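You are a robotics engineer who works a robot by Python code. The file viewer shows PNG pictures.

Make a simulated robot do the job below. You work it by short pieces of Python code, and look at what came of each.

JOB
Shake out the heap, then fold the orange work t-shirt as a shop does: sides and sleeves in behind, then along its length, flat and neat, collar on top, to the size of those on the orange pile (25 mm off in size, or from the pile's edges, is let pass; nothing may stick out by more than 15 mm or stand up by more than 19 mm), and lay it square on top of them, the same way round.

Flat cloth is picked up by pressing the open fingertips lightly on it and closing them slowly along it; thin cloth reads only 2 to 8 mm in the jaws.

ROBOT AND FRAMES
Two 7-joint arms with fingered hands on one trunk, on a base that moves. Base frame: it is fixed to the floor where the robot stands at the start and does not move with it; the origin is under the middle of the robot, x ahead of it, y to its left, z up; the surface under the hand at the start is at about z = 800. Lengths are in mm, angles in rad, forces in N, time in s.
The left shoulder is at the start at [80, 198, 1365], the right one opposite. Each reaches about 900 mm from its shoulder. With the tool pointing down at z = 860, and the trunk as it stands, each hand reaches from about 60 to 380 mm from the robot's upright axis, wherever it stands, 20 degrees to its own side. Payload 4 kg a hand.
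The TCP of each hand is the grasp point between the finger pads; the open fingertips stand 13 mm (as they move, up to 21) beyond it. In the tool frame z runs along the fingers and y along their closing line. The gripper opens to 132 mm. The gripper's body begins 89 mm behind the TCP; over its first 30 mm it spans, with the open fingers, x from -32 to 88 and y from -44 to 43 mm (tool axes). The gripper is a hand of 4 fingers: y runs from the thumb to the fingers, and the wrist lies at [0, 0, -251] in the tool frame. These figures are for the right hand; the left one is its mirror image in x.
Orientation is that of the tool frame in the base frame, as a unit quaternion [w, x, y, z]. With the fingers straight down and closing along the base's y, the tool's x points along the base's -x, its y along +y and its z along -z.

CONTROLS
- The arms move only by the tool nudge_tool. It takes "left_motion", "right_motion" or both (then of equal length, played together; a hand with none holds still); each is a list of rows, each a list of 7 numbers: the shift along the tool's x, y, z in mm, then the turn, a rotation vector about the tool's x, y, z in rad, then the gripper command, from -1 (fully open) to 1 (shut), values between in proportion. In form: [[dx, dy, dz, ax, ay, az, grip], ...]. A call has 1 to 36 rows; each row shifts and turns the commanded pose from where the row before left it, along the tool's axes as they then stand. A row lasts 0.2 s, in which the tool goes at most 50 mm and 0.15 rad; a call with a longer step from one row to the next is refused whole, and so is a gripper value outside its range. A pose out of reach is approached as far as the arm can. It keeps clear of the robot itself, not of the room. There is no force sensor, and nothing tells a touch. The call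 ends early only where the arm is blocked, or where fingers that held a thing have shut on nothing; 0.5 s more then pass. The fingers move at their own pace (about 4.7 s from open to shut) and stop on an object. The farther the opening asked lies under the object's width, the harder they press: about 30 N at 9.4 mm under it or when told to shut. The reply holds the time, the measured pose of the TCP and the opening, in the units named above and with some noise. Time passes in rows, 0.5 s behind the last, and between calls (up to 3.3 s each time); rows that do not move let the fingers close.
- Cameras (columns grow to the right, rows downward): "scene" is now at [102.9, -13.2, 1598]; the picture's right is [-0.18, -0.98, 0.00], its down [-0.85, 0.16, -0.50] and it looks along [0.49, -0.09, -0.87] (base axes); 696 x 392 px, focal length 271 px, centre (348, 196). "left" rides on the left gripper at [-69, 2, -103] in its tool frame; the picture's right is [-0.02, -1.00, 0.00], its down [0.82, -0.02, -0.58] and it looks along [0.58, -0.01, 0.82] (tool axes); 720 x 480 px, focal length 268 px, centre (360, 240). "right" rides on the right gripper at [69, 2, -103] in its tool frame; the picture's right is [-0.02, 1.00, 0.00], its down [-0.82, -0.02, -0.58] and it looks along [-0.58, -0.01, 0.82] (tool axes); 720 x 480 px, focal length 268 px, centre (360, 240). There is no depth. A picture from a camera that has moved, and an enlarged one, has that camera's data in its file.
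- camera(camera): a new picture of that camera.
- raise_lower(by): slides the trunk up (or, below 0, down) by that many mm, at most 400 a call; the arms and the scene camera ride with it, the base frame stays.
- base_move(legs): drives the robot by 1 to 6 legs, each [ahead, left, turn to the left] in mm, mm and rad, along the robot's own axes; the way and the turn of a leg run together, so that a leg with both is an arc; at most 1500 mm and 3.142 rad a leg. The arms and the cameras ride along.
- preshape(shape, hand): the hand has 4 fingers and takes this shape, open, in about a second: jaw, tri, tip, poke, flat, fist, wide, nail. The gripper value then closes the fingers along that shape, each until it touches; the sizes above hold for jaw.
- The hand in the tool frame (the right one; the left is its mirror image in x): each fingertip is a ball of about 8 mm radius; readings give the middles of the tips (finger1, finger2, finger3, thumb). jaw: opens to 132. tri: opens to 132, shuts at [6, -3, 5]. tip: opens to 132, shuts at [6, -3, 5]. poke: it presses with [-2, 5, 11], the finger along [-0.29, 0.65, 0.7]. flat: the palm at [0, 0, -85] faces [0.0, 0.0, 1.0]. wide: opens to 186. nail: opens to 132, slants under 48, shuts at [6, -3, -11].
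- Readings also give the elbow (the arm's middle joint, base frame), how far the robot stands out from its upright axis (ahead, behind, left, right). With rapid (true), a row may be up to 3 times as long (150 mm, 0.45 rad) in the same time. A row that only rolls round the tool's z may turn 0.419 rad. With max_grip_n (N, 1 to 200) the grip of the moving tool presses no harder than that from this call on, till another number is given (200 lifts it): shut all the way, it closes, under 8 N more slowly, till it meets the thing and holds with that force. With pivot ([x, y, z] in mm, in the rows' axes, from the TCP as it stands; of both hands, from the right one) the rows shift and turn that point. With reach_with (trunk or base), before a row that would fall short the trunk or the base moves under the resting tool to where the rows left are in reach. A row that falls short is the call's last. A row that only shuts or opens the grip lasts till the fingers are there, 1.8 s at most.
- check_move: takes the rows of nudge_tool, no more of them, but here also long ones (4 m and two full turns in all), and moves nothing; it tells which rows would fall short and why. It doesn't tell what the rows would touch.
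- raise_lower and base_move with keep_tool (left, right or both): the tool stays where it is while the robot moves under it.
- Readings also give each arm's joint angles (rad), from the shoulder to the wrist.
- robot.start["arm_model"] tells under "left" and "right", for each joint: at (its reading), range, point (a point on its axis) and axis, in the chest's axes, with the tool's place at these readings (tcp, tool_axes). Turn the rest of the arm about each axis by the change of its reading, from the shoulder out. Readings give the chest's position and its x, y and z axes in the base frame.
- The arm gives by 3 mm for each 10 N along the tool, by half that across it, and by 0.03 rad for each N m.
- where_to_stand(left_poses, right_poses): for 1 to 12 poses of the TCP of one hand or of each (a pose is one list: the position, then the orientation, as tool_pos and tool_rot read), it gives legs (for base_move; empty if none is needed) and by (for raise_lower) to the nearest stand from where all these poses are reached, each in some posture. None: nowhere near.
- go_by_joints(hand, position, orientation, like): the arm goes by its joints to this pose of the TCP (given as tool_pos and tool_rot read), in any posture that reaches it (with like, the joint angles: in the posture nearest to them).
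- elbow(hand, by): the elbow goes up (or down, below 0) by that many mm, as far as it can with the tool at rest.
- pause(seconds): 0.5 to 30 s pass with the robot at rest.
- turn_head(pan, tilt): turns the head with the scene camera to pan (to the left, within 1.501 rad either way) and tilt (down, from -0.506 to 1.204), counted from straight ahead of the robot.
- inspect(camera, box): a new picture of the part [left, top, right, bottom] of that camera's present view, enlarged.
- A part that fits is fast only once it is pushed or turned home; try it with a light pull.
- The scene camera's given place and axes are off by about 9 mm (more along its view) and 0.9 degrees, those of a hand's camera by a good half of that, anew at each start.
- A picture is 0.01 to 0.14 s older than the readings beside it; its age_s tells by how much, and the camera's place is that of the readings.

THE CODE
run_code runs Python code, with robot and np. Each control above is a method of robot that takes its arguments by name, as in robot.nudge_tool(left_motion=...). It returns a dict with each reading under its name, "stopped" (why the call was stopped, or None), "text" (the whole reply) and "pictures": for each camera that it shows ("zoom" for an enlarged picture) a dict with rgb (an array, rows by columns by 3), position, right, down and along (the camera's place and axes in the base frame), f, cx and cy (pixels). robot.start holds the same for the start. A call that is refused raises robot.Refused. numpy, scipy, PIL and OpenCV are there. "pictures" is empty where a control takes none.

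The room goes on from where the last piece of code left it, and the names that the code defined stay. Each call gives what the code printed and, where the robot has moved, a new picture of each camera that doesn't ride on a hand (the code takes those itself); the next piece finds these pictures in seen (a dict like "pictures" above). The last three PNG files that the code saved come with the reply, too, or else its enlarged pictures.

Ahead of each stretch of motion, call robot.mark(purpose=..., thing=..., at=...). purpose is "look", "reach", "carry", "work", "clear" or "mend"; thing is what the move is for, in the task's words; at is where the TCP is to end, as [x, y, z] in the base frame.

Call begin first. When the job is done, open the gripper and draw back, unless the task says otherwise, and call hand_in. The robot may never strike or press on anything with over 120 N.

Request:
begin()

```text
The code runs in /workdir/runs/start0.
time: 0.0
left_tool_pos: [359.7, 144.9, 998.5]
left_tool_rot: [-0.001, -0.001, 1.0, 0.0]
left_opening: 131.9
left_shape: jaw
left_fingertips: [[-17.3, 74.8, 4.8], [18.0, 73.8, 4.9], [18.4, -74.4, 5.4], [-17.7, -74.0, 4.8]]
left_joint angles: [-0.185, -0.965, 1.607, 1.356, 2.025, 2.665, -2.503]
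left_elbow: [72.0, 199.0, 1156.0]
right_tool_pos: [336.4, -193.9, 1019.5]
right_tool_rot: [-0.001, 0.001, 1.0, 0.001]
right_opening: 131.9
right_shape: jaw
right_fingertips: [[17.8, 74.1, 4.8], [-18.3, 74.8, 5.3], [-18.7, -74.2, 5.1], [17.0, -74.3, 5.5]]
right_joint angles: [-0.014, -1.077, 1.618, 1.518, 1.847, 2.861, 0.29]
right_elbow: [50.0, -198.0, 1160.0]
trunk travel left (down, up): [-774.0, 66.0]
robot x, y, heading: [3.0, 2.1, -0.002]
stands out: [460.0, 280.0, 280.0, 280.0]
chest position: [1.0, -0.1, 1364.6]
chest axes: [[1.0, 0.0, -0.0007], [0.0, 1.0, 0.0001], [0.0007, -0.0001, 1.0]]
head pan, tilt: [-0.18, 1.047]
at 0 s; pictures: scene
```

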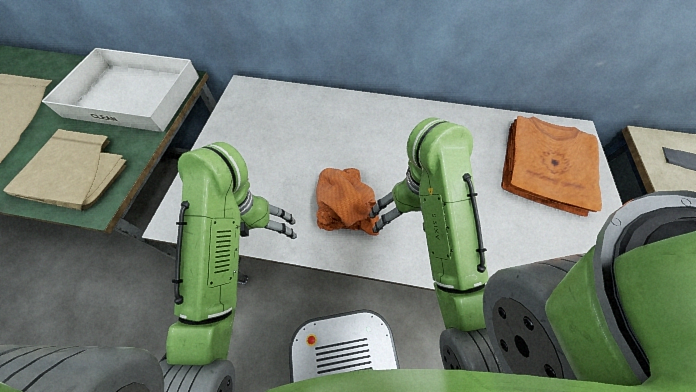

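```python
import json
print(robot.start.keys())
for k,v in robot.start.items():
    if k not in('pictures','text'): print(k, v)
p=robot.start['pictures']['scene']; print({k:v for k,v in p.items() if k!='rgb'})
from PIL import Image
def save(p,name,scale=1):
    im=Image.fromarray(np.asarray(p['rgb']).astype('uint8'))
    if scale!=1: im=im.resize((int(im.width*scale),int(im.height*scale)),Image.LANCZOS)
    im.save(name)
z=robot.inspect(camera='scene',box=[280,140,420,260]); save(z['pictures']['zoom'],'heap.png')
z2=robot.inspect(camera='scene',box=[470,100,630,230]); save(z2['pictures']['zoom'],'pile.png')
print({k:v for k,v in z2['pictures']['zoom'].items() if k!='rgb'}, z2['pictures']['zoom']['rgb'].shape)
l=robot.camera(camera='left')['pictures']['left']; r=robot.camera(camera='right')['pictures']['right']
Image.fromarray(np.vstack([l['rgb'],r['rgb']]).astype('uint8')).save('hands.png')
```

```text
dict_keys(['stopped', 'text', 'time', 'left_tool_pos', 'left_tool_rot', 'left_opening', 'left_shape', 'left_fingertips', 'left_joint angles', 'left_elbow', 'right_tool_pos', 'right_tool_rot', 'right_opening', 'right_shape', 'right_fingertips', 'right_joint angles', 'right_elbow', 'trunk travel left (down, up)', 'robot x, y, heading', 'stands out', 'chest position', 'chest axes', 'head pan, tilt', 'pictures', 'arm_model'])
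stopped None
time 0.0
left_tool_pos [359.7, 144.9, 998.5]
left_tool_rot [-0.001, -0.001, 1.0, 0.0]
left_opening 131.9
left_shape jaw
left_fingertips [[-17.3, 74.8, 4.8], [18.0, 73.8, 4.9], [18.4, -74.4, 5.4], [-17.7, -74.0, 4.8]]
left_joint angles [-0.185, -0.965, 1.607, 1.356, 2.025, 2.665, -2.503]
left_elbow [72.0, 199.0, 1156.0]
right_tool_pos [336.4, -193.9, 1019.5]
right_tool_rot [-0.001, 0.001, 1.0, 0.001]
right_opening 131.9
right_shape jaw
right_fingertips [[17.8, 74.1, 4.8], [-18.3, 74.8, 5.3], [-18.7, -74.2, 5.1], [17.0, -74.3, 5.5]]
right_joint angles [-0.014, -1.077, 1.618, 1.518, 1.847, 2.861, 0.29]
right_elbow [50.0, -198.0, 1160.0]
trunk travel left (down, up) [-774.0, 66.0]
robot x, y, heading [3.0, 2.1, -0.002]
stands out [460.0, 280.0, 280.0, 280.0]
chest position [1.0, -0.1, 1364.6]
chest axes [[1.0, 0.0, -0.0007], [0.0, 1.0, 0.0001], [0.0007, -0.0001, 1.0]]
head pan, tilt [-0.18, 1.047]
arm_model {'left': {'at': [-0.18518, -0.96464, 1.6078, 1.35595, 2.02423, 2.66477, -2.50245], 'range': [[-1.8675, 1.8675], [-1.15192, 2.16421], [-0.45379, 1.65806], [0.03491, 2.56563], [-2.86234, 2.86234], [-2.86234, 2.86234], [-3.00197, 3.00197]], 'point': [[79.0, 197.6, 100.2], [79.0, 197.6, 0.2], [-56.6, 223.0, -95.6], [70.9, 199.2, -208.3], [172.9, 180.1, -200.4], [358.3, 145.3, -114.1], [358.3, 145.2, -184.1]], 'axis': [[-0.0007, 0.0001, 1.0], [-0.1842, -0.9829, -0.0001], [-0.1842, -0.9829, -0.0001], [-0.1842, -0.9829, -0.0001], [-0.8938, 0.1675, -0.416], [-0.6955, 0.5162, 0.4999], [0.0002, 0.0009, 1.0]], 'slides': [False, False, False, False, False, False, False], 'tcp': [358.3, 145.1, -365.5], 'tool_axes': [[-1.0, -0.0011, 0.0002], [-0.0011, 1.0, -0.0008], [-0.0002, -0.0009, -1.0]]}, 'right': {'at': [-0.01361, -1.07634, 1.61775, 1.51844, 1.84691, 2.86129, 0.29042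], 'range': [[-1.8675, 1.8675], [-1.15192, 2.16421], [-0.45379, 1.65806], [0.03491, 2.56563], [-2.86234, 2.86234], [-2.86234, 2.86234], [-3.00197, 3.00197]], 'point': [[79.0, -197.4, 100.3], [79.0, -197.4, 0.2], [-68.7, -199.4, -79.6], [48.8, -197.9, -204.9], [151.9, -196.5, -190.7], [335.0, -194.0, -93.2], [335.0, -193.9, -163.2]], 'axis': [[0.0007, -0.0001, -1.0], [0.0136, -0.9999, 0.0001], [0.0136, -0.9999, 0.0001], [0.0136, -0.9999, 0.0001], [0.8824, 0.012, 0.4703], [0.83, 0.2473, -0.5], [-0.0001, 0.001, -1.0]], 'slides': [False, False, False, False, False, False, False], 'tcp': [334.9, -193.7, -344.5], 'tool_axes': [[-1.0, 0.0014, 0.0001], [0.0014, 1.0, 0.001], [-0.0001, 0.001, -1.0]]}}
{'position': array([ 102.9,  -13.2, 1598. ]), 'right': array([-1.792e-01, -9.838e-01,  1.000e-04]), 'down': array([-0.8528,  0.1553, -0.4987]), 'along': array([ 0.4906, -0.0894, -0.8668]), 'f': 271.3, 'cx': 348.0, 'cy': 196.0, 'age_s': 0.105}
{'position': array([ 102.9,  -13.2, 1598. ]), 'right': array([-1.792e-01, -9.838e-01,  1.000e-04]), 'down': array([-0.8528,  0.1553, -0.4987]), 'along': array([ 0.4906, -0.0894, -0.8668]), 'f': 818.2, 'cx': -261.1, 'cy': 289.5, 'age_s': 0.105} (392, 696, 3)
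at 0 s; pictures: heap.png, pile.png, hands.png
```

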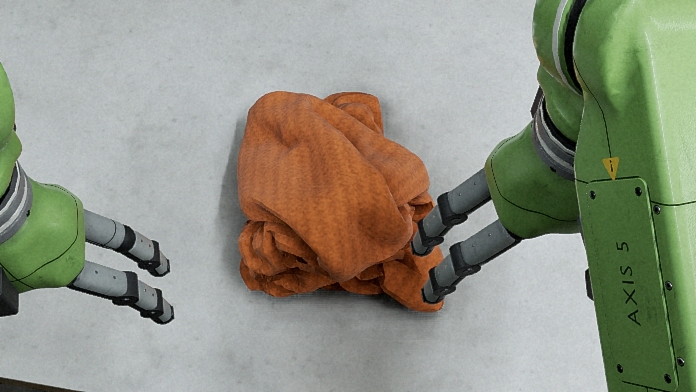

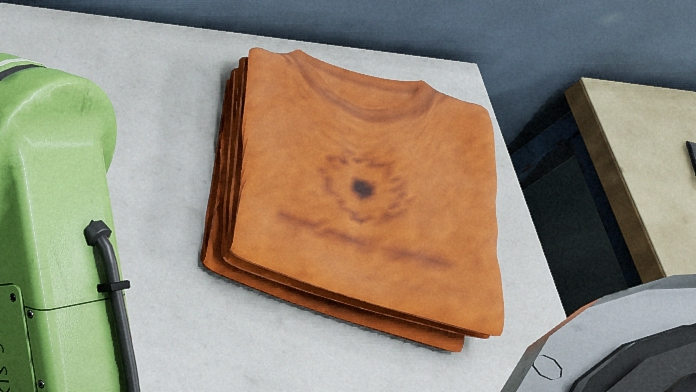

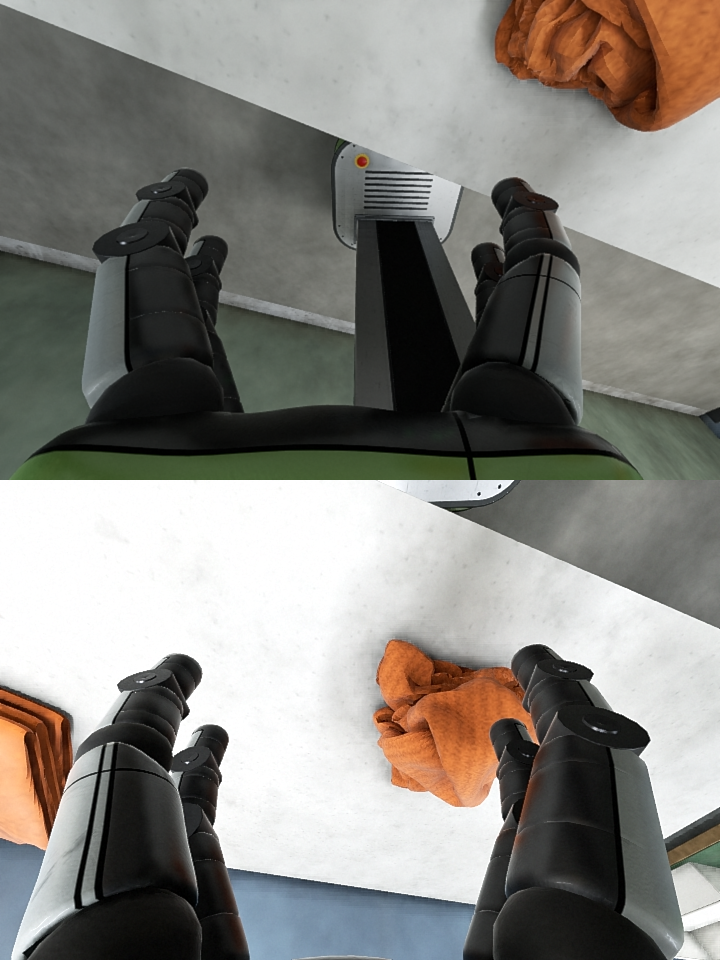

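```python
import cv2
from scipy.spatial.transform import Rotation as Rot
def ray(p,u,v):
    d=np.array(p['along'])+np.array(p['right'])*(u-p['cx'])/p['f']+np.array(p['down'])*(v-p['cy'])/p['f']
    return np.array(p['position'],float),d/np.linalg.norm(d)
def hit(p,u,v,z=800):
    o,d=ray(p,u,v); return o+d*(z-o[2])/d[2]
def proj(p,X):
    d=np.asarray(X,float)-np.array(p['position']); zz=d@np.array(p['along'])
    return np.stack([p['cx']+p['f']*(d@np.array(p['right']))/zz,p['cy']+p['f']*(d@np.array(p['down']))/zz],-1)
def tri(obs):
    A=np.zeros((3,3));b=np.zeros(3)
    for p,u,v in obs:
        o,d=ray(p,u,v);M=np.eye(3)-np.outer(d,d);A+=M;b+=M@o
    X=np.linalg.solve(A,b)
    return X,[float(np.linalg.norm(np.cross(X-ray(p,u,v)[0],ray(p,u,v)[1]))) for p,u,v in obs]
S0=robot.start['pictures']['scene']
np.set_printoptions(precision=1,suppress=True)
for n,(u,v) in dict(FL=(234,75),FR=(593,121),NL=(142,237),N2=(436,289),R2=(619,196),heapc=(346,200)).items(): print(n,hit(S0,u,v))
Z=z2['pictures']['zoom']
for zz in (800,830,850,870):
  print(zz,[hit(Z,u,v,zz) for u,v in [(250,48),(492,108),(503,335),(230,253)]])
print([hit(Z,u,v,803) for u,v in [(201,264),(462,351)]])
H=z['pictures']['zoom']
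print([hit(H,u,v,810) for u,v in [(245,290),(440,308),(378,96),(255,100)]])
for P in (l,r): print({k:v for k,v in P.items() if k!='rgb'})
print(hit(l,0,15),hit(l,720,273),hit(r,380,0),hit(r,720,147),hit(r,150,388),hit(r,480,424))
def ortho(p,x0,x1,y0,y1,z=800,s=1.0):
    xs=np.arange(x1,x0,-1/s); ys=np.arange(y1,y0,-1/s)
    X,Y=np.meshgrid(xs,ys,indexing='ij')
    uv=proj(p,np.stack([X,Y,np.full_like(X,z)],-1)).astype(np.float32)
    return cv2.remap(np.asarray(p['rgb']).astype('uint8'),uv[...,0],uv[...,1],cv2.INTER_CUBIC)
Image.fromarray(ortho(S0,-100,1300,-1300,900,800,0.5)).save('o.png')
```

```text
FL [1274.7  302.2  800. ]
FR [  721.  -1130.8   800. ]
NL [524.5 563.6 800. ]
N2 [ 210.7 -286.4  800. ]
R2 [  389.8 -1000.3   800. ]
heapc [540.5 -86.1 800. ]
800 [array([ 802. , -844.7,  800. ]), array([  646.3, -1099.6,   800. ]), array([ 349. , -904.9,  800. ]), array([ 500.8, -662.2,  800. ])]
830 [array([ 775.7, -813.5,  830. ]), array([  625.8, -1058.8,   830. ]), array([ 339.7, -871.4,  830. ]), array([ 485.8, -637.8,  830. ])]
850 [array([ 758.2, -792.6,  850. ]), array([  612.2, -1031.6,   850. ]), array([ 333.6, -849.1,  850. ]), array([ 475.9, -621.5,  850. ])]
870 [array([ 740.7, -771.8,  870. ]), array([  598.6, -1004.3,   870. ]), array([ 327.4, -826.7,  870. ]), array([ 465.9, -605.3,  870. ])]
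[array([ 491.4, -620.2,  803. ]), array([ 338.6, -846. ,  803. ])]
[array([448.9,  17.8, 810. ]), array([ 397.5, -161.9,  810. ]), array([ 649., -153.,  810.]), array([667.7, -20.8, 810. ])]
{'position': array([ 429.6,  148.1, 1101.2]), 'right': array([ 0., -1., -0.]), 'down': array([-0.8, -0. ,  0.6]), 'along': array([-0.6, -0. , -0.8]), 'f': 268.1, 'cx': 360.0, 'cy': 240.0, 'age_s': 0.11}
{'position': array([ 267. , -191.7, 1123.7]), 'right': array([0., 1., 0.]), 'down': array([ 0.8, -0. ,  0.6]), 'along': array([ 0.6, -0. , -0.8]), 'f': 268.1, 'cx': 360.0, 'cy': 240.0, 'age_s': 0.117}
[445.3 459.7 800. ] [ 169.5 -402.6  800. ] [ 229.7 -172.   800. ] [371.3 234.9 800. ] [ 917.3 -713.7  800. ] [1149.2  130.3  800. ]
at 0 s; pictures: o.png
```

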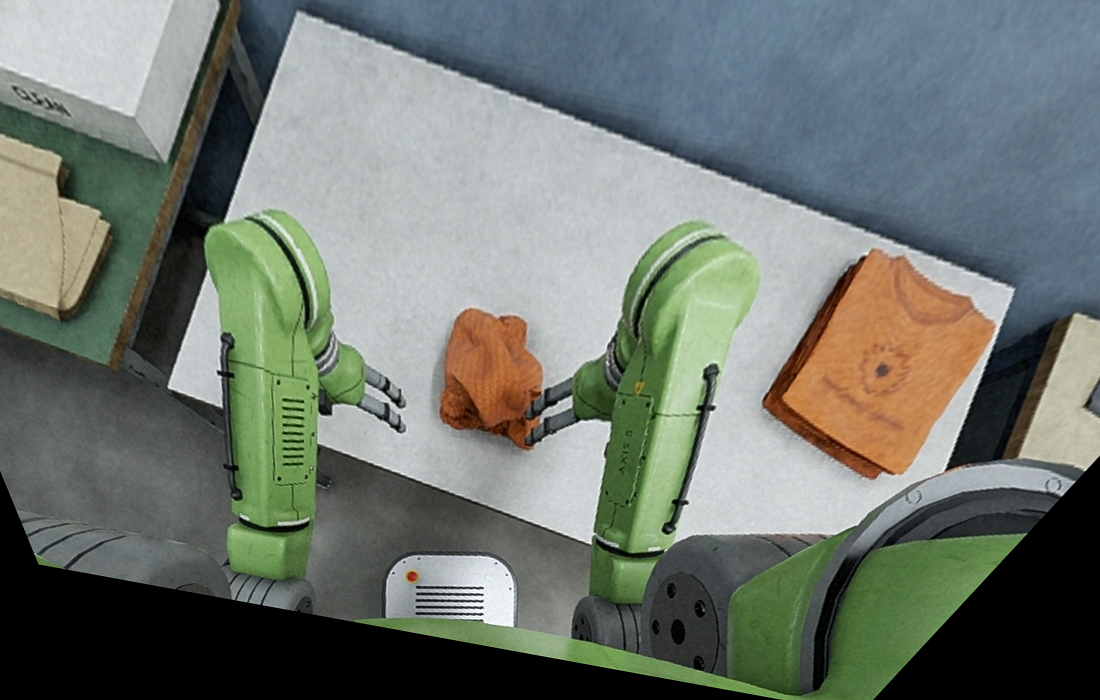

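```python
import time
print('button',tri([(S0,311.5,340),(l,362,161)]))
a=robot.inspect(camera='right',box=[350,130,560,350])['pictures']['zoom']; save(a,'a.png',1.5)
b=robot.inspect(camera='left',box=[470,0,720,150])['pictures']['zoom']; save(b,'b.png',1.5)
c=robot.inspect(camera='right',box=[0,180,120,390])['pictures']['zoom']; save(c,'c.png',1.5)
for (u,v) in [(357,221),(432,221),(360,400),(470,380)]:
    print([hit(l,u,v,zz) for zz in (200,300,700,800,900)])
```

```text
button (array([170.3, 130.8, 341.9]), [4.973240289392531, 4.973240289392538])
[array([-119.5,  145.1,  200. ]), array([-58.6, 145.5, 300. ]), array([185.1, 146.8, 700. ]), array([246.1, 147.1, 800. ]), array([307. , 147.4, 900. ])]
[array([-111.4, -149.2,  200. ]), array([ -51.4, -116.2,  300. ]), array([188.8,  15.7, 700. ]), array([248.8,  48.7, 800. ]), array([308.8,  81.7, 900. ])]
[array([-1615.9,    92.3,   200. ]), array([-1388.9,    98.4,   300. ]), array([-481. ,  123.2,  700. ]), array([-254. ,  129.4,  800. ]), array([-27.1, 135.6, 900. ])]
[array([-1316.4,  -621. ,   200. ]), array([-1122.7,  -535.7,   300. ]), array([-347.7, -194.3,  700. ]), array([-153.9, -109. ,  800. ]), array([ 39.8, -23.6, 900. ])]
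at 0 s; pictures: a.png, b.png, c.png
```

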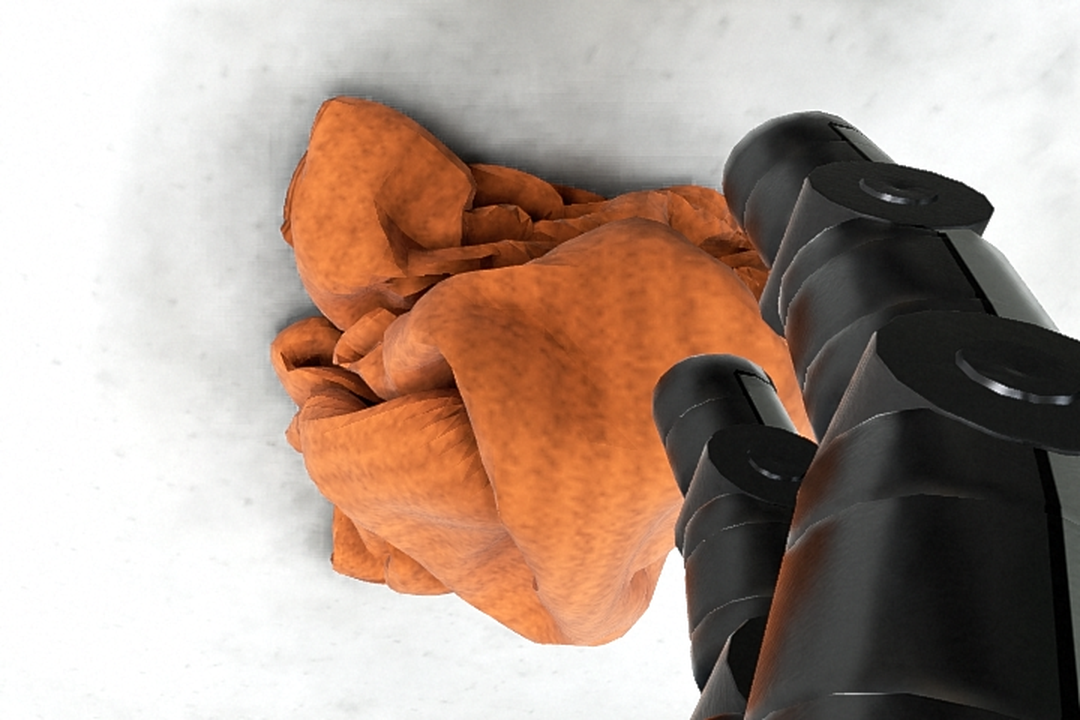

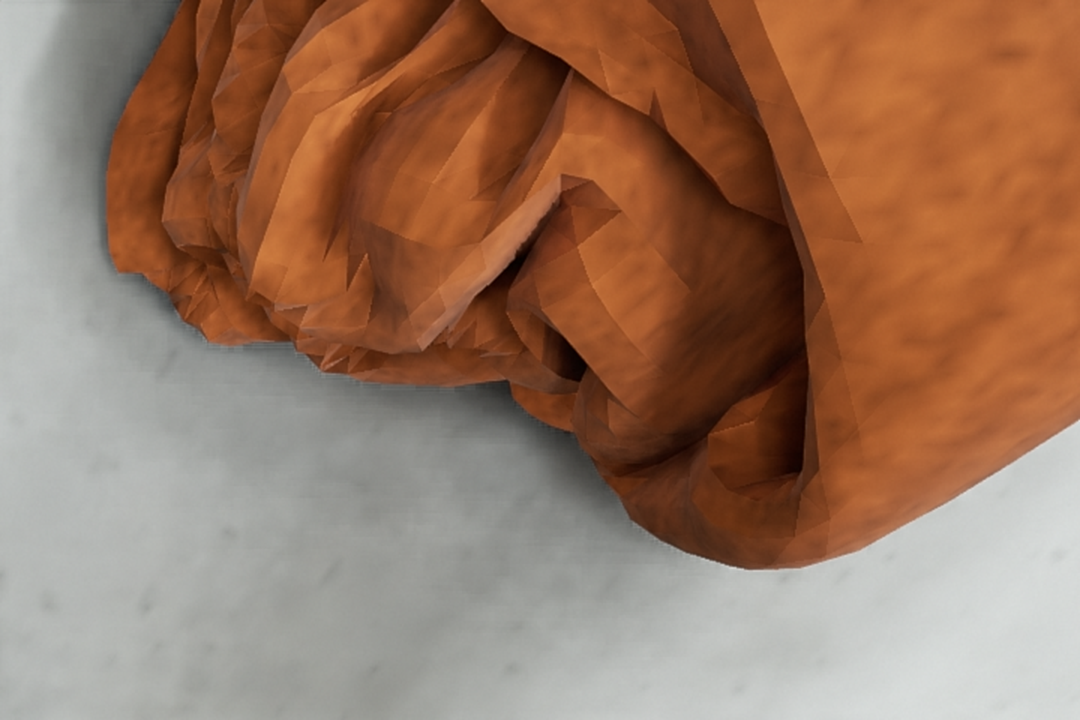

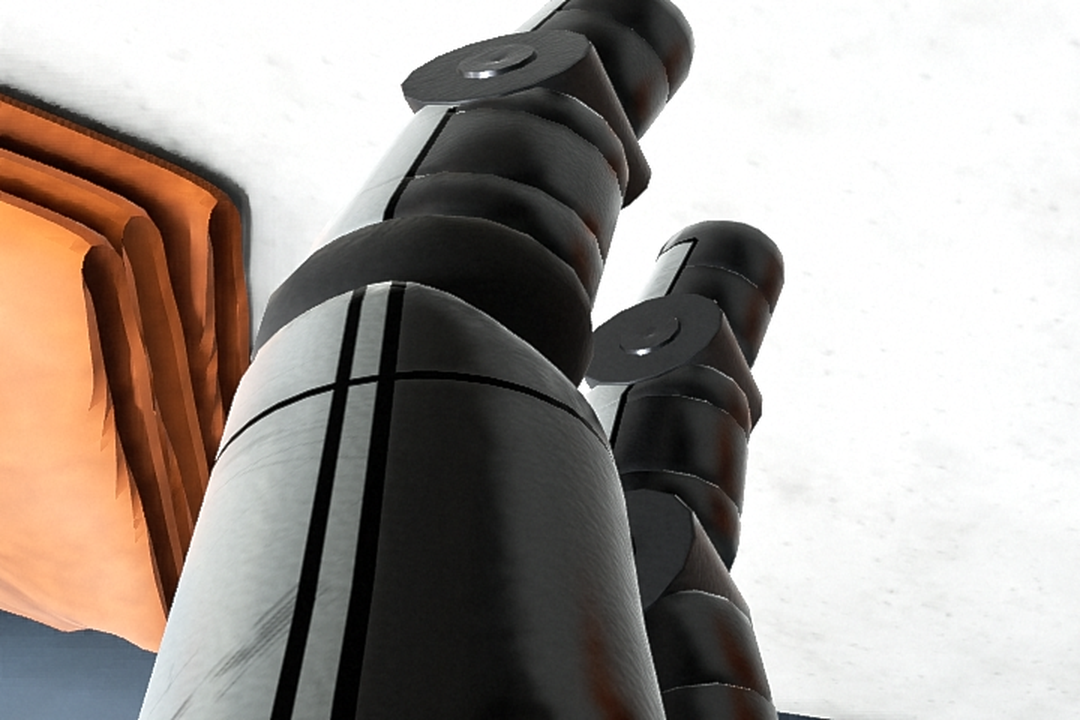

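```python
from scipy.optimize import least_squares
from scipy.spatial.transform import Slerp
AM=robot.start['arm_model']
def fk(h,q,allp=False):
    m=AM[h]; R=np.eye(3); t=np.zeros(3); pts=[]
    for i in range(7):
        ax=np.array(m['axis'][i]); ax=ax/np.linalg.norm(ax); p=np.array(m['point'][i])
        pts.append(R@p+t)
        Ri=Rot.from_rotvec(ax*(q[i]-m['at'][i])).as_matrix()
        t=R@(p-Ri@p)+t; R=R@Ri
    P=R@np.array(m['tcp'])+t; Rt=R@np.array(m['tool_axes']).T
    return (P,Rt,pts) if allp else (P,Rt)
def ik(h,P,Rt,q0=None,w=0.5):
    m=AM[h]; rg=np.array(m['range']); q0=np.array(m['at'] if q0 is None else q0)
    q0=np.clip(q0,rg[:,0]+.021,rg[:,1]-.021)
    def f(q):
        p,R=fk(h,q); return np.r_[p-P,200*Rot.from_matrix(R@Rt.T).as_rotvec(),w*(q-q0)]
    s=least_squares(f,q0,bounds=(rg[:,0]+.02,rg[:,1]-.02),max_nfev=60)
    return s.x,np.linalg.norm(s.fun[:6])
def q2R(q): return Rot.from_quat([q[1],q[2],q[3],q[0]]).as_matrix()
def R2q(R): x=Rot.from_matrix(R).as_quat(); return [x[3],x[0],x[1],x[2]]
RD=np.diag([-1.,1,-1])
def Rz(d): return Rot.from_euler('z',d,degrees=True).as_matrix()
def Ry(d): return Rot.from_euler('y',d,degrees=True).as_matrix()
def Rx(d): return Rot.from_euler('x',d,degrees=True).as_matrix()
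def ori(yaw=0,tilt=0,az=0):
    # fingers down, turned by yaw about vertical, then fingers tipped by tilt toward azimuth az
    return Rz(az)@Ry(-tilt)@Rz(-az)@Rz(yaw)@RD
print(ori(0,30,0)[:,2])
for h in ('left','right'):
  for zc in (1100,1200,1300):
    for tilt in (0,30,60):
        q=None;best=0
        for x in range(300,1100,25):
            q,e=ik(h,np.array([x,200 if h=='left' else -200,805-zc]),ori(0,tilt,0),q)
            if e<2: best=x;qb=q
            else: break
        print(h,zc,tilt,best,np.round(qb,2).tolist(),[int(p[2]+zc) for p in fk(h,qb,True)[2]])
```

```text
[ 0.5  0.  -0.9]
Traceback (most recent call last):
  File "code4", line 39, in <module>
    print(h,zc,tilt,best,np.round(qb,2).tolist(),[int(p[2]+zc) for p in fk(h,qb,True)[2]])
                                  ^^
NameError: name 'qb' is not defined
at 0 s; pictures: none, as the robot has not moved
```

```python
np.set_printoptions(precision=2,suppress=True,linewidth=160)
for h in ('left','right'):
  for zc in (1100,1200,1300):
    for tilt in (0,30,60):
        q=None;ok=[];qb=None
        for x in range(200,1100,25):
            q,e=ik(h,np.array([x,200 if h=='left' else -200,805-zc]),ori(0,tilt,0),q,w=0.2)
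            if e<2: ok.append(x);qb=q
        print(h,zc,tilt,(min(ok),max(ok),len(ok)) if ok else None,qb,[int(p[2]+zc) for p in fk(h,qb,True)[2]] if ok else None)
print(robot.where_to_stand(left_poses=[[900,200,805]+R2q(ori(0,0,0))]))
```

```text
left 1100 0 (500, 725, 10) [ 0.    1.5  -0.21  0.33  2.49  1.98 -2.23] [1200, 1100, 1088, 1077, 1045, 1056, 986]
left 1100 30 (300, 825, 22) [ 0.    1.02  0.23  0.53  2.71  1.49 -2.01] [1200, 1100, 1012, 994, 979, 1022, 962]
left 1100 60 (400, 800, 17) [ 0.    0.6  -0.06  1.47  2.84  1.12 -1.88] [1200, 1100, 961, 835, 843, 930, 895]
left 1200 0 (200, 700, 21) [ 0.    1.08  0.04  0.5   2.49  1.97 -2.22] [1300, 1200, 1120, 1079, 1047, 1056, 986]
left 1200 30 (275, 825, 23) [ 0.    1.17 -0.1   0.4   2.84  1.11 -1.88] [1300, 1200, 1135, 1087, 1042, 1022, 962]
left 1200 60 (300, 300, 1) [-1.85 -1.13 -0.05  2.53  1.43  2.09 -0.38] [1300, 1200, 1128, 1031, 974, 929, 894]
left 1300 0 (200, 675, 20) [ 0.    1.02 -0.03  0.38  2.65  1.65 -2.07] [1400, 1300, 1212, 1150, 1096, 1056, 986]
left 1300 30 (200, 775, 24) [ 0.    0.92 -0.21  0.73  2.84  1.08 -1.86] [1400, 1300, 1199, 1095, 1048, 1023, 962]
left 1300 60 (250, 825, 5) [ 0.    0.89 -0.01  0.15  2.83 -0.01 -1.26] [1400, 1300, 1195, 1117, 1036, 930, 895]
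right 1100 0 (500, 725, 10) [ 0.    1.5  -0.21  0.33  2.49  1.98  0.92] [1200, 1100, 1088, 1077, 1046, 1056, 986]
right 1100 30 (300, 825, 22) [0.   1.03 0.22 0.53 2.71 1.49 1.13] [1200, 1100, 1013, 994, 979, 1022, 962]
right 1100 60 None None None
right 1200 0 (200, 700, 21) [0.   1.08 0.04 0.5  2.5  1.97 0.92] [1300, 1200, 1120, 1079, 1047, 1056, 986]
right 1200 30 None None None
right 1200 60 (300, 300, 1) [-0.07 -1.13 -0.    2.51  2.84  0.39  1.7 ] [1300, 1200, 1128, 1025, 970, 930, 895]
right 1300 0 (200, 675, 20) [ 0.    1.03 -0.04  0.38  2.65  1.64  1.07] [1400, 1300, 1213, 1151, 1097, 1056, 986]
right 1300 30 (200, 775, 24) [ 0.    0.93 -0.21  0.73  2.84  1.08  1.28] [1400, 1300, 1199, 1096, 1048, 1023, 962]
right 1300 60 (275, 825, 3) [ 0.    0.9  -0.02  0.15  2.83 -0.02  1.89] [1400, 1300, 1196, 1117, 1036, 930, 895]
{'stopped': None, 'text': 'legs: [[300.0, 0.0, 0.0], [0.0, 0.0, -0.262]]\nby: -100.0', 'legs': [[300.0, 0.0, 0.0], [0.0, 0.0, -0.262]], 'by': -100.0, 'pictures': {}}
at 0 s; pictures: scene
```

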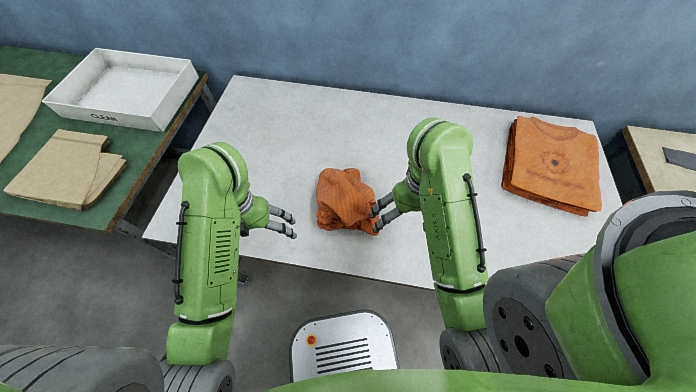

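```python
hz=robot.inspect(camera='scene',box=[300,162,400,240])['pictures']['zoom']; save(hz,'a.png',1.7)
b2=robot.inspect(camera='left',box=[590,0,720,130])['pictures']['zoom']; save(b2,'b.png',1.5)
print(hz['rgb'].shape,b2['rgb'].shape)
```

```text
(392, 696, 3) (480, 720, 3)
at 0 s; pictures: a.png, b.png
```

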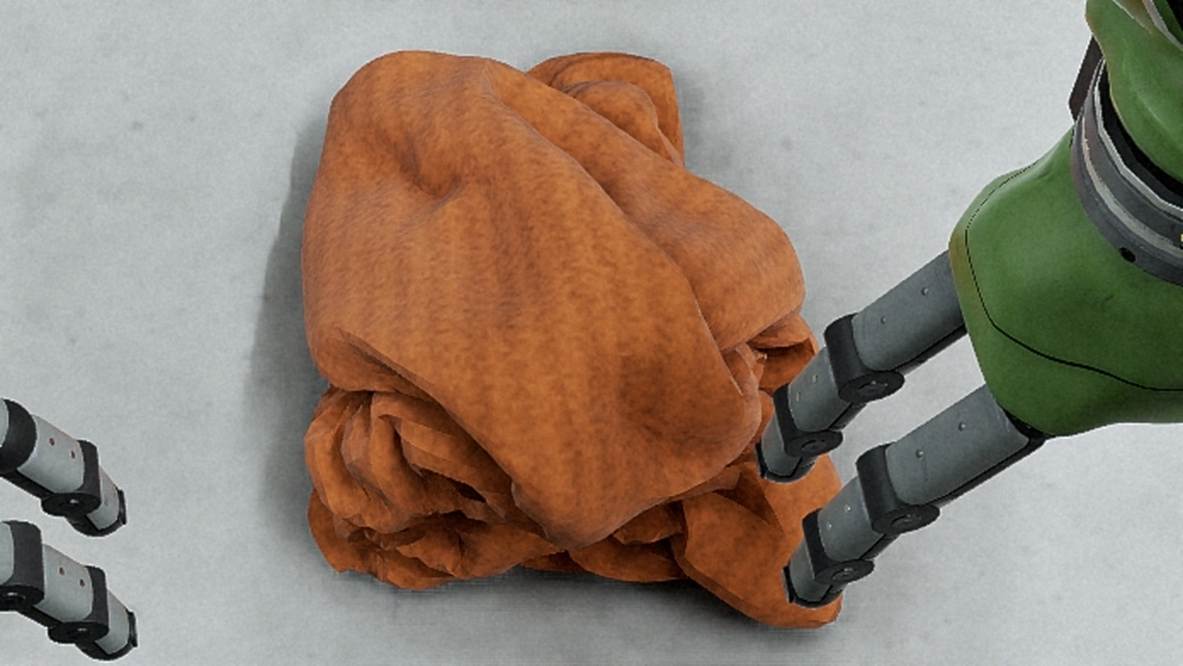

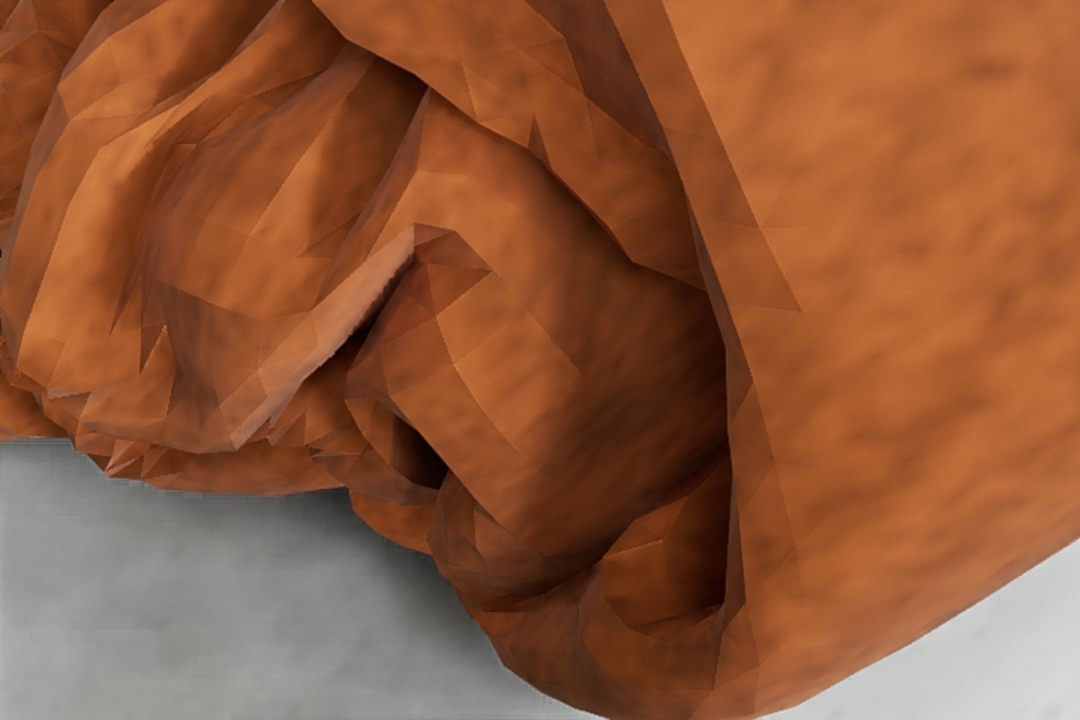

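```python
print(tri([(hz,565/1.7,548/1.7),(b,760/1.5,568/1.5),(a,625/1.5,218/1.5)]))
print(tri([(hz,410/1.7,52/1.7),(a,570/1.5,645/1.5)]))
print(tri([(hz,435/1.7,195/1.7),(a,690/1.5,520/1.5)]))
print(tri([(hz,725/1.7,352/1.7),(a,440/1.5,345/1.5)]))
print(tri([(hz,830/1.7,625/1.7),(a,330/1.5,98/1.5)]))
print(tri([(hz,335/1.7,570/1.7),(b,120/1.5,272/1.5)]))
print('pile corner',tri([(Z,230,253),(c,95/1.5,248/1.5)]),tri([(Z,201,264),(c,228/1.5,197/1.5)]))
TH=-20.0
RT=Rz(TH)
def T2B(p): return RT@np.asarray(p,float)
def B2T(p): return np.asarray(p,float)@RT
ST=dict(robot.start)
CMD={h:[np.array(ST[h+'_tool_pos']),q2R(ST[h+'_tool_rot']),-1.0] for h in('left','right')}
def upd(res,sync=()):
    for k,v in res.items():
        if k not in('pictures',): ST[k]=v
    for h in sync:
        CMD[h][0]=np.array(ST[h+'_tool_pos']); CMD[h][1]=q2R(ST[h+'_tool_rot'])
    return res
def G(op): return float(np.clip(1-2*op/132,-1,1))
def show():
    x,y,hd=ST['robot x, y, heading']
    print('t',ST['time'],'stopped',ST['stopped'],'base T',B2T([x,y,0])[:2],'hdg',round(np.degrees(hd)-TH,1),'chest z',ST['chest position'][2])
    for h in('left','right'):
        R=RT.T@q2R(ST[h+'_tool_rot'])
        print(h,'T',B2T(ST[h+'_tool_pos']),'cmd',B2T(CMD[h][0]),'z',R[:,2],'y',R[:,1],'open',ST[h+'_opening'],'q',ST[h+'_joint angles'],'elb',B2T(ST[h+'_elbow']))
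def rows_from(start,poses):
    P,R=start[0],start[1]; rows=[]
    for p,Rn,g in poses:
        rows.append([float(v) for v in np.r_[R.T@(p-P),Rot.from_matrix(R.T@Rn).as_rotvec(),g]]); P,R=p,Rn
    return rows
def plan(L=None,R=None,v=40,w=0.12,smooth=True):
    # waypoints: (pos in table frame|None, orientation in table frame|None, grip|None[, rows])
    W={h:x for h,x in(('left',L),('right',R)) if x}
    n=len(next(iter(W.values()))); K={}
    for h,ws in W.items():
        assert len(ws)==n
        k=[tuple(CMD[h])]
        for x in ws:
            k.append((k[-1][0] if x[0] is None else T2B(x[0]), k[-1][1] if x[1] is None else RT@x[1], k[-1][2] if x[2] is None else x[2]))
        K[h]=k
    out={h:[] for h in W}
    for i in range(n):
        m=1
        for h,k in K.items():
            if len(W[h][i])>3: m=max(m,W[h][i][3]); continue
            m=max(m,int(np.ceil(np.linalg.norm(k[i+1][0]-k[i][0])/v-1e-6)),int(np.ceil(Rot.from_matrix(k[i][1].T@k[i+1][1]).magnitude()/w-1e-6)))
        for h,k in K.items():
            rv=Rot.from_matrix(k[i][1].T@k[i+1][1]).as_rotvec()
            for j in range(1,m+1):
                s=j/m; out[h].append([k[i][0]*(1-s)+k[i+1][0]*s,k[i][1]@Rot.from_rotvec(rv*s).as_matrix(),k[i+1][2]])
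    if smooth:
        for h,o in out.items():
            P=np.array([CMD[h][0]]+[x[0] for x in o])
            for j in range(1,len(P)-1): o[j-1][0]=.25*P[j-1]+.5*P[j]+.25*P[j+1]
    return out
def check(out):
    res=[]
    N=len(next(iter(out.values()))); st=int(np.ceil(N/36)); idx=sorted(set(list(range(N-1,-1,-st))))
    kw={h+'_motion':rows_from(CMD[h],[o[i] for i in idx]) for h,o in out.items()}
    t=robot.check_move(**kw); print(N,'rows;',t['text']); return t
def run(out,**kw):
    N=len(next(iter(out.values())))
    for i in range(0,N,36):
        k={h+'_motion':rows_from(CMD[h],o[i:i+36]) for h,o in out.items()}
        res=upd(robot.nudge_tool(**k,**kw))
        for h,o in out.items(): CMD[h]=list(o[i:i+36][-1])
        bad=res['stopped'] or any(np.linalg.norm(np.array(ST[h+'_tool_pos'])-CMD[h][0])>15 for h in out)
        if bad:
            print('SHORT',res['text']); upd(res,sync=list(out)); return False
    return True
def grip(L=None,R=None,n=1,**kw):
    k={}
    for h,g in(('left',L),('right',R)):
        if g is not None: k[h+'_motion']=[[0,0,0,0,0,0,g]]*n; CMD[h][2]=g
    return upd(robot.nudge_tool(**k,**kw))
def base_to(a_,b_,hd=0,**kw):
    x,y,h=ST['robot x, y, heading']; tgt=T2B([a_,b_,0])[:2]; dh=np.radians(hd+TH)-h
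    d=(Rz(np.degrees(h)).T@np.r_[tgt-[x,y],0])[:2]
    if abs(dh)>1e-3:
        M=np.array([[np.sin(dh),np.cos(dh)-1],[1-np.cos(dh),np.sin(dh)]])/dh; d=np.linalg.solve(M,d)
    return upd(robot.base_move(legs=[[float(d[0]),float(d[1]),float(dh)]],**kw),sync=('left','right'))
def trunk(by,**kw): return upd(robot.raise_lower(by=float(by),**kw),sync=('left','right'))
def mark(p,t,at): robot.mark(purpose=p,thing=t,at=[float(x) for x in T2B(at)])
def cam(c='scene'): return robot.camera(camera=c)['pictures'][c]
def zoom(box,c='scene'): return robot.inspect(camera=c,box=[int(x) for x in box])['pictures']['zoom']
def hitT(p,u,v,z=800): return B2T(hit(p,u,v,z))
def triT(o): X,e=tri(o); return B2T(X),np.round(e,1)
show()
```

```text
(array([392.61, -69.56, 889.13]), [14.59165032677833, 7.532589533626664, 9.587236438290224])
(array([629.84, -40.92, 861.78]), [6.880561407947557, 6.880561407947565])
(array([522.25, -34.73, 902.5 ]), [19.974721736392112, 19.974721736392258])
(array([ 455.84, -127.8 ,  879.56]), [18.346520995474833, 18.346520995474897])
(array([ 378.04, -157.75,  826.72]), [10.005157488003043, 10.005157488002972])
(array([431.48,  20.56, 826.45]), [11.977434223802229, 11.977434223802277])
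pile corner (array([ 470.02, -619.51,  853.  ]), [4.169150773888744, 4.1691507738885925]) (array([ 482.5 , -618.29,  806.14]), [7.002272289345538, 7.002272289345527])
t 0.0 stopped None base T [2.1 3. ] hdg 19.9 chest z 1364.6
left T [288.45 259.19 998.5 ] cmd [288.45 259.19 998.5 ] z [-0. -0. -1.] y [-0.34  0.94  0.  ] open 131.9 q [-0.185, -0.965, 1.607, 1.356, 2.025, 2.665, -2.503] elb [  -0.4   211.62 1156.  ]
right T [ 382.43  -67.15 1019.5 ] cmd [ 382.43  -67.15 1019.5 ] z [-0.  0. -1.] y [-0.34  0.94  0.  ] open 131.9 q [-0.014, -1.077, 1.618, 1.518, 1.847, 2.861, 0.29] elb [ 114.7  -168.96 1160.  ]
at 0 s; pictures: none, as the robot has not moved
```

```python
CAL=[]
for (h,i,u,v) in [('right',1,775,462),('right',0,808,585),('left',3,105,515),('left',2,112,640)]:
    X=np.array(ST[h+'_tool_pos'])+q2R(ST[h+'_tool_rot'])@np.array(ST[h+'_fingertips'][i])
    print(X,proj(hz,X)*1.7,(u,v))
mark('reach','heap of the orange t-shirt',[475,105,870])
base_to(40,130,0); show()
o=plan(R=[([470,100,960],ori(30),G(95)),([475,105,868],ori(30),G(95))],L=[([380,420,1020],ori(0),-1),(None,None,None)])
check(o)
```

```text
[ 354.84 -119.13 1014.31] [788.48 507.39] (775, 462)
[ 318.74 -119.76 1014.88] [821.2  627.25] (808, 585)
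[377.54  70.94 993.66] [104.26 576.22] (105, 515)
[341.44  70.46 993.14] [116.86 697.26] (112, 640)
t 1.7 stopped None base T [ 42.52 123.81] hdg 0.0 chest z 1364.6
left T [395.56 267.52 999.5 ] cmd [395.56 267.52 999.5 ] z [-0.  0. -1.] y [-0.01  1.    0.  ] open 131.9 q [-0.185, -0.965, 1.609, 1.354, 2.025, 2.665, -2.503] elb [ 109.18  322.81 1156.  ]
right T [ 373.24  -71.13 1019.5 ] cmd [ 373.24  -71.13 1019.5 ] z [-0.  0. -1.] y [-0.  1.  0.] open 131.9 q [-0.014, -1.077, 1.618, 1.518, 1.847, 2.862, 0.29] elb [  88.7   -74.13 1160.  ]
9 rows; left hand would fall short: row 4, 5, 6, 7 (row 4: the arm would meet the robot's body; short by 21.0 mm and 0.0 rad; no clear posture reaches the last pose from here; it does with the base 0.0 mm ahead and 100.0 to the left; it does with the tool turned by [0.489, -0.175, 0.0] rad about the base axes; with reach_with the robot looks for a place from which the rows are in reach)
left fingertips at the last pose, as now bent (base frame): [[545.0, 330.0, 1014.0], [511.0, 342.0, 1014.0], [460.0, 203.0, 1014.0], [494.0, 191.0, 1014.0]]
right fingertips at the last pose, as now bent (base frame): [[453.0, 7.0, 862.0], [489.0, 14.0, 862.0], [514.0, -132.0, 863.0], [479.0, -138.0, 863.0]]
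at 2 s; pictures: scene
```

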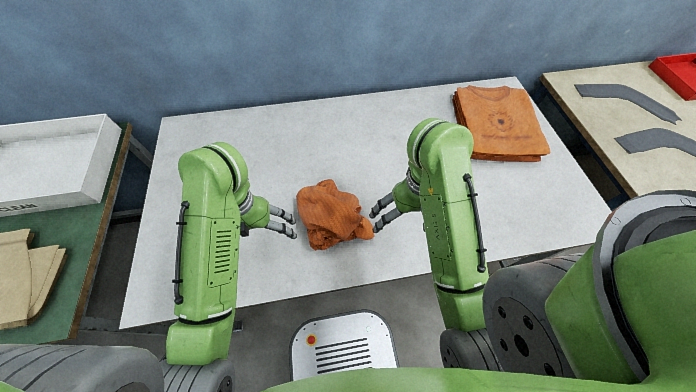

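```python
S1=seen['scene']
hz1=zoom([285,170,385,260]); save(hz1,'a.png',1.5)
r1=cam('right'); l1=cam('left')
Image.fromarray(np.vstack([l1['rgb'],r1['rgb']]).astype('uint8')).save('hands.png')
for n,(u,v) in dict(FL=(162,117),FR=(516,76),NL=(119,329),N2=(435,271),NR=(612,211)).items(): print(n,hitT(S1,u,v))
o=plan(R=[([470,100,960],ori(30),G(95)),([475,105,868],ori(30),G(95))])
check(o)
o2=plan(R=[([470,100,960],ori(30),G(95)),([475,105,868],ori(30),G(95)),([500,110,1100],ori(35,20,40),1),([570,120,1650],ori(45,85,45),1)])
check(o2)
```

```text
FL [1094.74  711.35  800.  ]
FR [1077.26 -835.42  800.  ]
NL [299.08 697.62 800.  ]
N2 [ 297.49 -177.88  800.  ]
NR [ 382.4  -814.99  800.  ]
9 rows; every row is in reach
right fingertips at the last pose, as now bent (base frame): [[453.0, 7.0, 862.0], [489.0, 14.0, 862.0], [514.0, -132.0, 863.0], [479.0, -138.0, 863.0]]
29 rows; right hand would fall short: row 29 (row 29: joint 5 at its end (1 is at the shoulder); short by 25.0 mm and 0.052 rad; another posture of the arm reaches the last pose; with reach_with the robot looks for a place from which the rows are in reach)
right fingertips at the last pose, as now bent (base frame): [[551.0, -11.0, 1631.0], [553.0, -9.0, 1667.0], [616.0, -143.0, 1667.0], [613.0, -145.0, 1631.0]]
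at 2 s; pictures: scene, a.png, hands.png
```

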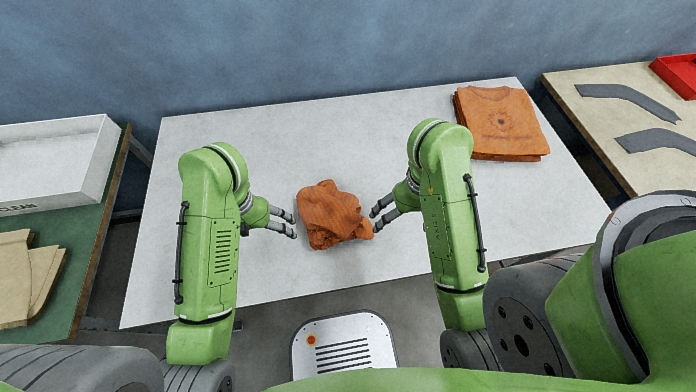

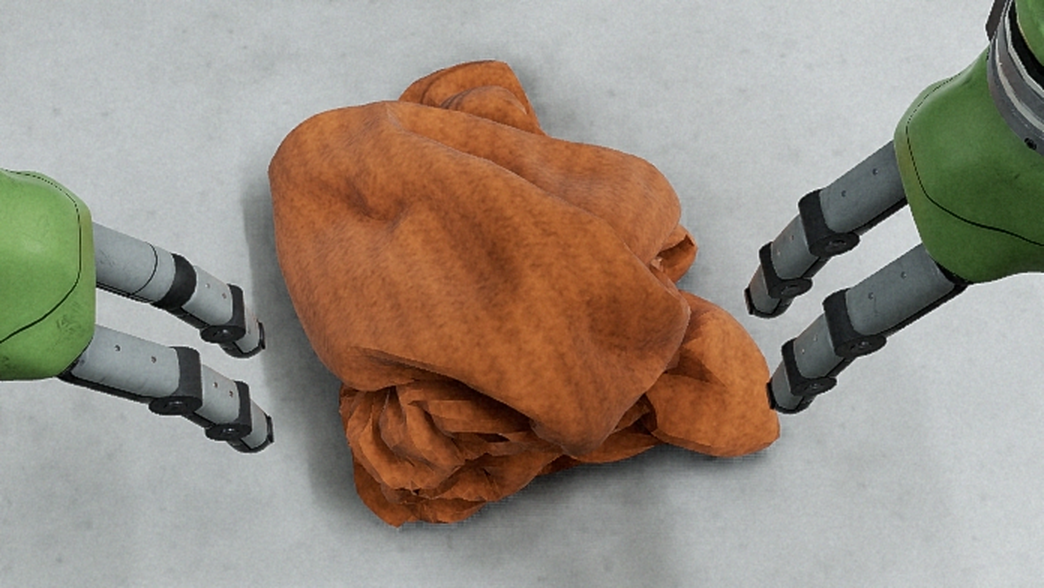

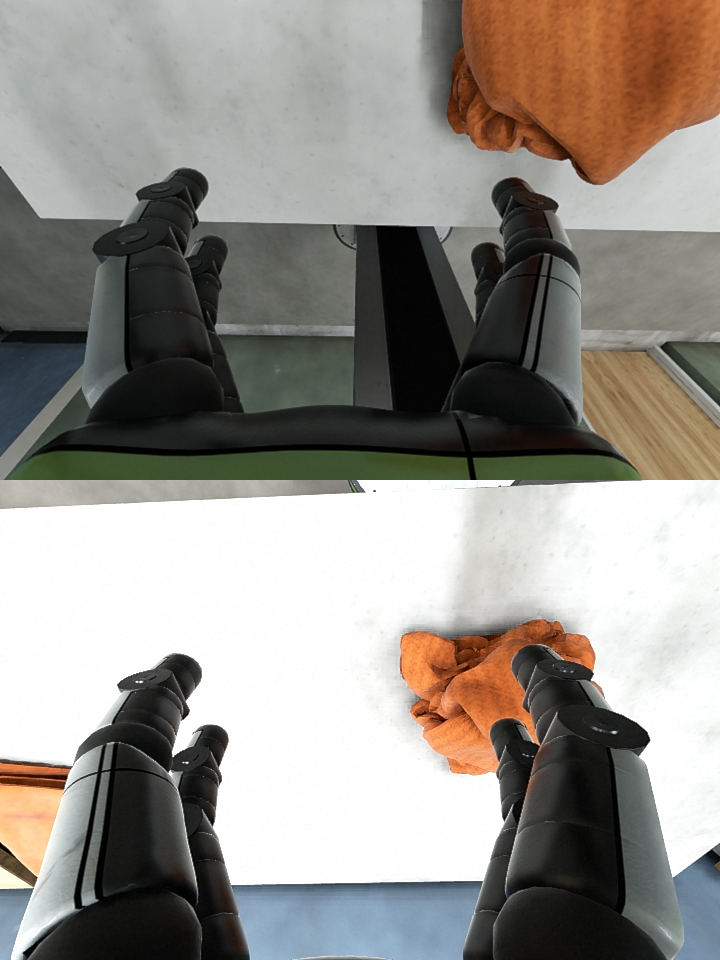

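```python
print(hitT(hz1,500/1.5,290/1.5,890))
mark('reach','heap of the orange t-shirt',[480,110,866])
run(plan(R=[([470,100,950],ori(30),G(90)),([480,110,866],ori(30),G(90))]))
grip(R=1,n=2); show()
for yaw,tilt,az,P in [(45,70,45,[570,120,1650]),(60,75,60,[570,120,1650]),(80,80,80,[560,120,1650]),(20,70,20,[600,80,1650])]:
    print(yaw,tilt,az); check(plan(R=[([500,110,1100],ori(35,20,40),1),(P,ori(yaw,tilt,az),1)]))
```

```text
[488.84  94.6  890.  ]
t 8.9 stopped None base T [ 42.76 124.32] hdg 0.0 chest z 1361.3
left T [397.91 270.4  998.4 ] cmd [395.56 267.52 999.5 ] z [-0. -0. -1.] y [-0.  1. -0.] open 131.9 q [-0.187, -0.983, 1.637, 1.342, 2.028, 2.662, -2.498] elb [ 108.84  323.75 1157.  ]
right T [480.91 112.25 865.9 ] cmd [480. 110. 866.] z [ 0. -0. -1.] y [-0.5   0.86 -0.  ] open 14.7 q [-0.473, -0.243, 0.976, 1.021, 2.372, 2.185, 0.75] elb [ 207.02  -27.88 1098.  ]
45 70 45
20 rows; right hand would fall short: row 11, 12 (row 11: joint 3, 6 at its end (1 is at the shoulder); short by 41.0 mm and 0.052 rad; another posture of the arm reaches the last pose; with reach_with the robot looks for a place from which the rows are in reach)
right fingertips at the last pose, as now bent (base frame): [[571.0, -67.0, 1632.0], [583.0, -64.0, 1665.0], [595.0, -88.0, 1665.0], [583.0, -92.0, 1632.0]]
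60 75 60
20 rows; right hand would fall short: row 11, 18, 19, 20 (row 11: joint 3, 6 at its end (1 is at the shoulder); short by 11.0 mm and 0.017 rad; another posture of the arm reaches the last pose; with reach_with the robot looks for a place from which the rows are in reach)
right fingertips at the last pose, as now bent (base frame): [[569.0, -68.0, 1631.0], [579.0, -65.0, 1666.0], [596.0, -84.0, 1666.0], [587.0, -90.0, 1631.0]]
80 80 80
20 rows; right hand would fall short: row 15, 16, 17, 18, 19, 20 (row 15: joint 5, 6 at its end (1 is at the shoulder); short by 29.0 mm and 0.07 rad; another posture of the arm reaches the last pose; with reach_with the robot looks for a place from which the rows are in reach)
right fingertips at the last pose, as now bent (base frame): [[557.0, -67.0, 1631.0], [563.0, -64.0, 1667.0], [586.0, -76.0, 1667.0], [581.0, -81.0, 1631.0]]
20 70 20
20 rows; right hand would fall short: row 11, 12 (row 11: joint 3, 6 at its end (1 is at the shoulder); short by 31.0 mm and 0.035 rad; another posture of the arm reaches the last pose; with reach_with the robot looks for a place from which the rows are in reach)
right fingertips at the last pose, as now bent (base frame): [[591.0, -112.0, 1631.0], [604.0, -115.0, 1665.0], [605.0, -141.0, 1665.0], [591.0, -140.0, 1631.0]]
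at 9 s; pictures: scene
```

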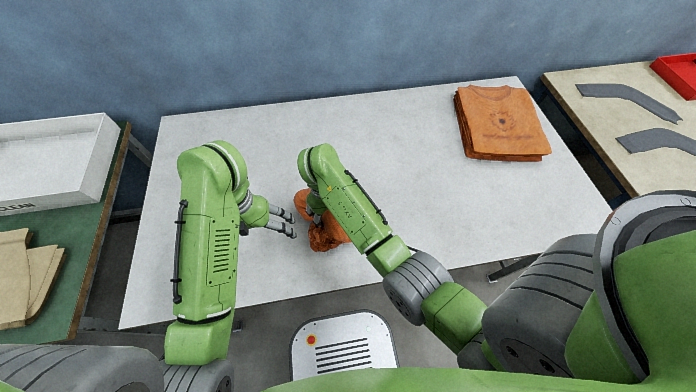

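```python
o=plan(R=[([540,110,1020],ori(32,15,30),1),([620,110,1300],ori(35,50,35),1),([620,110,1660],ori(35,72,35),1)],v=45)
t=check(o)
if 'every row' in t['text']:
    mark('work','shake out the t-shirt',[620,110,1660])
    run(o); show()
    sh=plan(R=[([620,110,1540],None,1,1),(None,None,1,1),([620,110,1660],None,1,1),(None,None,1,1)]*2,smooth=False)
    run(sh,rapid=True); show()
    upd(robot.turn_head(pan=0.0,tilt=0.65))
    S2=cam(); save(S2,'a.png',1.7)
```

```text
19 rows; every row is in reach
right fingertips at the last pose, as now bent (base frame): [[618.0, -91.0, 1641.0], [629.0, -91.0, 1676.0], [637.0, -115.0, 1675.0], [625.0, -118.0, 1641.0]]
t 17.4 stopped None base T [ 42.72 124.42] hdg 0.0 chest z 1367.5
left T [397.95 270.31 998.4 ] cmd [395.56 267.52 999.5 ] z [-0. -0. -1.] y [-0.  1. -0.] open 131.9 q [-0.187, -0.96, 1.59, 1.368, 2.026, 2.662, -2.499] elb [ 108.84  323.75 1157.  ]
right T [ 622.25  114.85 1660.4 ] cmd [ 620.  110. 1660.] z [ 0.77  0.55 -0.32] y [-0.58  0.82  0.  ] open 14.3 q [-0.161, 1.15, 1.175, 0.744, 2.737, 2.309, 0.689] elb [ 367.21  -32.36 1440.  ]
t 20.9 stopped None base T [ 42.76 124.32] hdg 0.0 chest z 1361.3
left T [398.2  270.19 998.3 ] cmd [395.56 267.52 999.5 ] z [-0. -0. -1.] y [-0.  1. -0.] open 131.9 q [-0.187, -0.976, 1.623, 1.356, 2.012, 2.679, -2.513] elb [ 108.84  323.75 1155.  ]
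right T [ 621.86  115.03 1659.3 ] cmd [ 620.  110. 1660.] z [ 0.78  0.55 -0.31] y [-0.58  0.82  0.  ] open 14.3 q [-0.161, 1.176, 1.121, 0.796, 2.726, 2.33, 0.686] elb [ 372.25  -31.59 1435.  ]
at 22 s; pictures: scene, a.png
```

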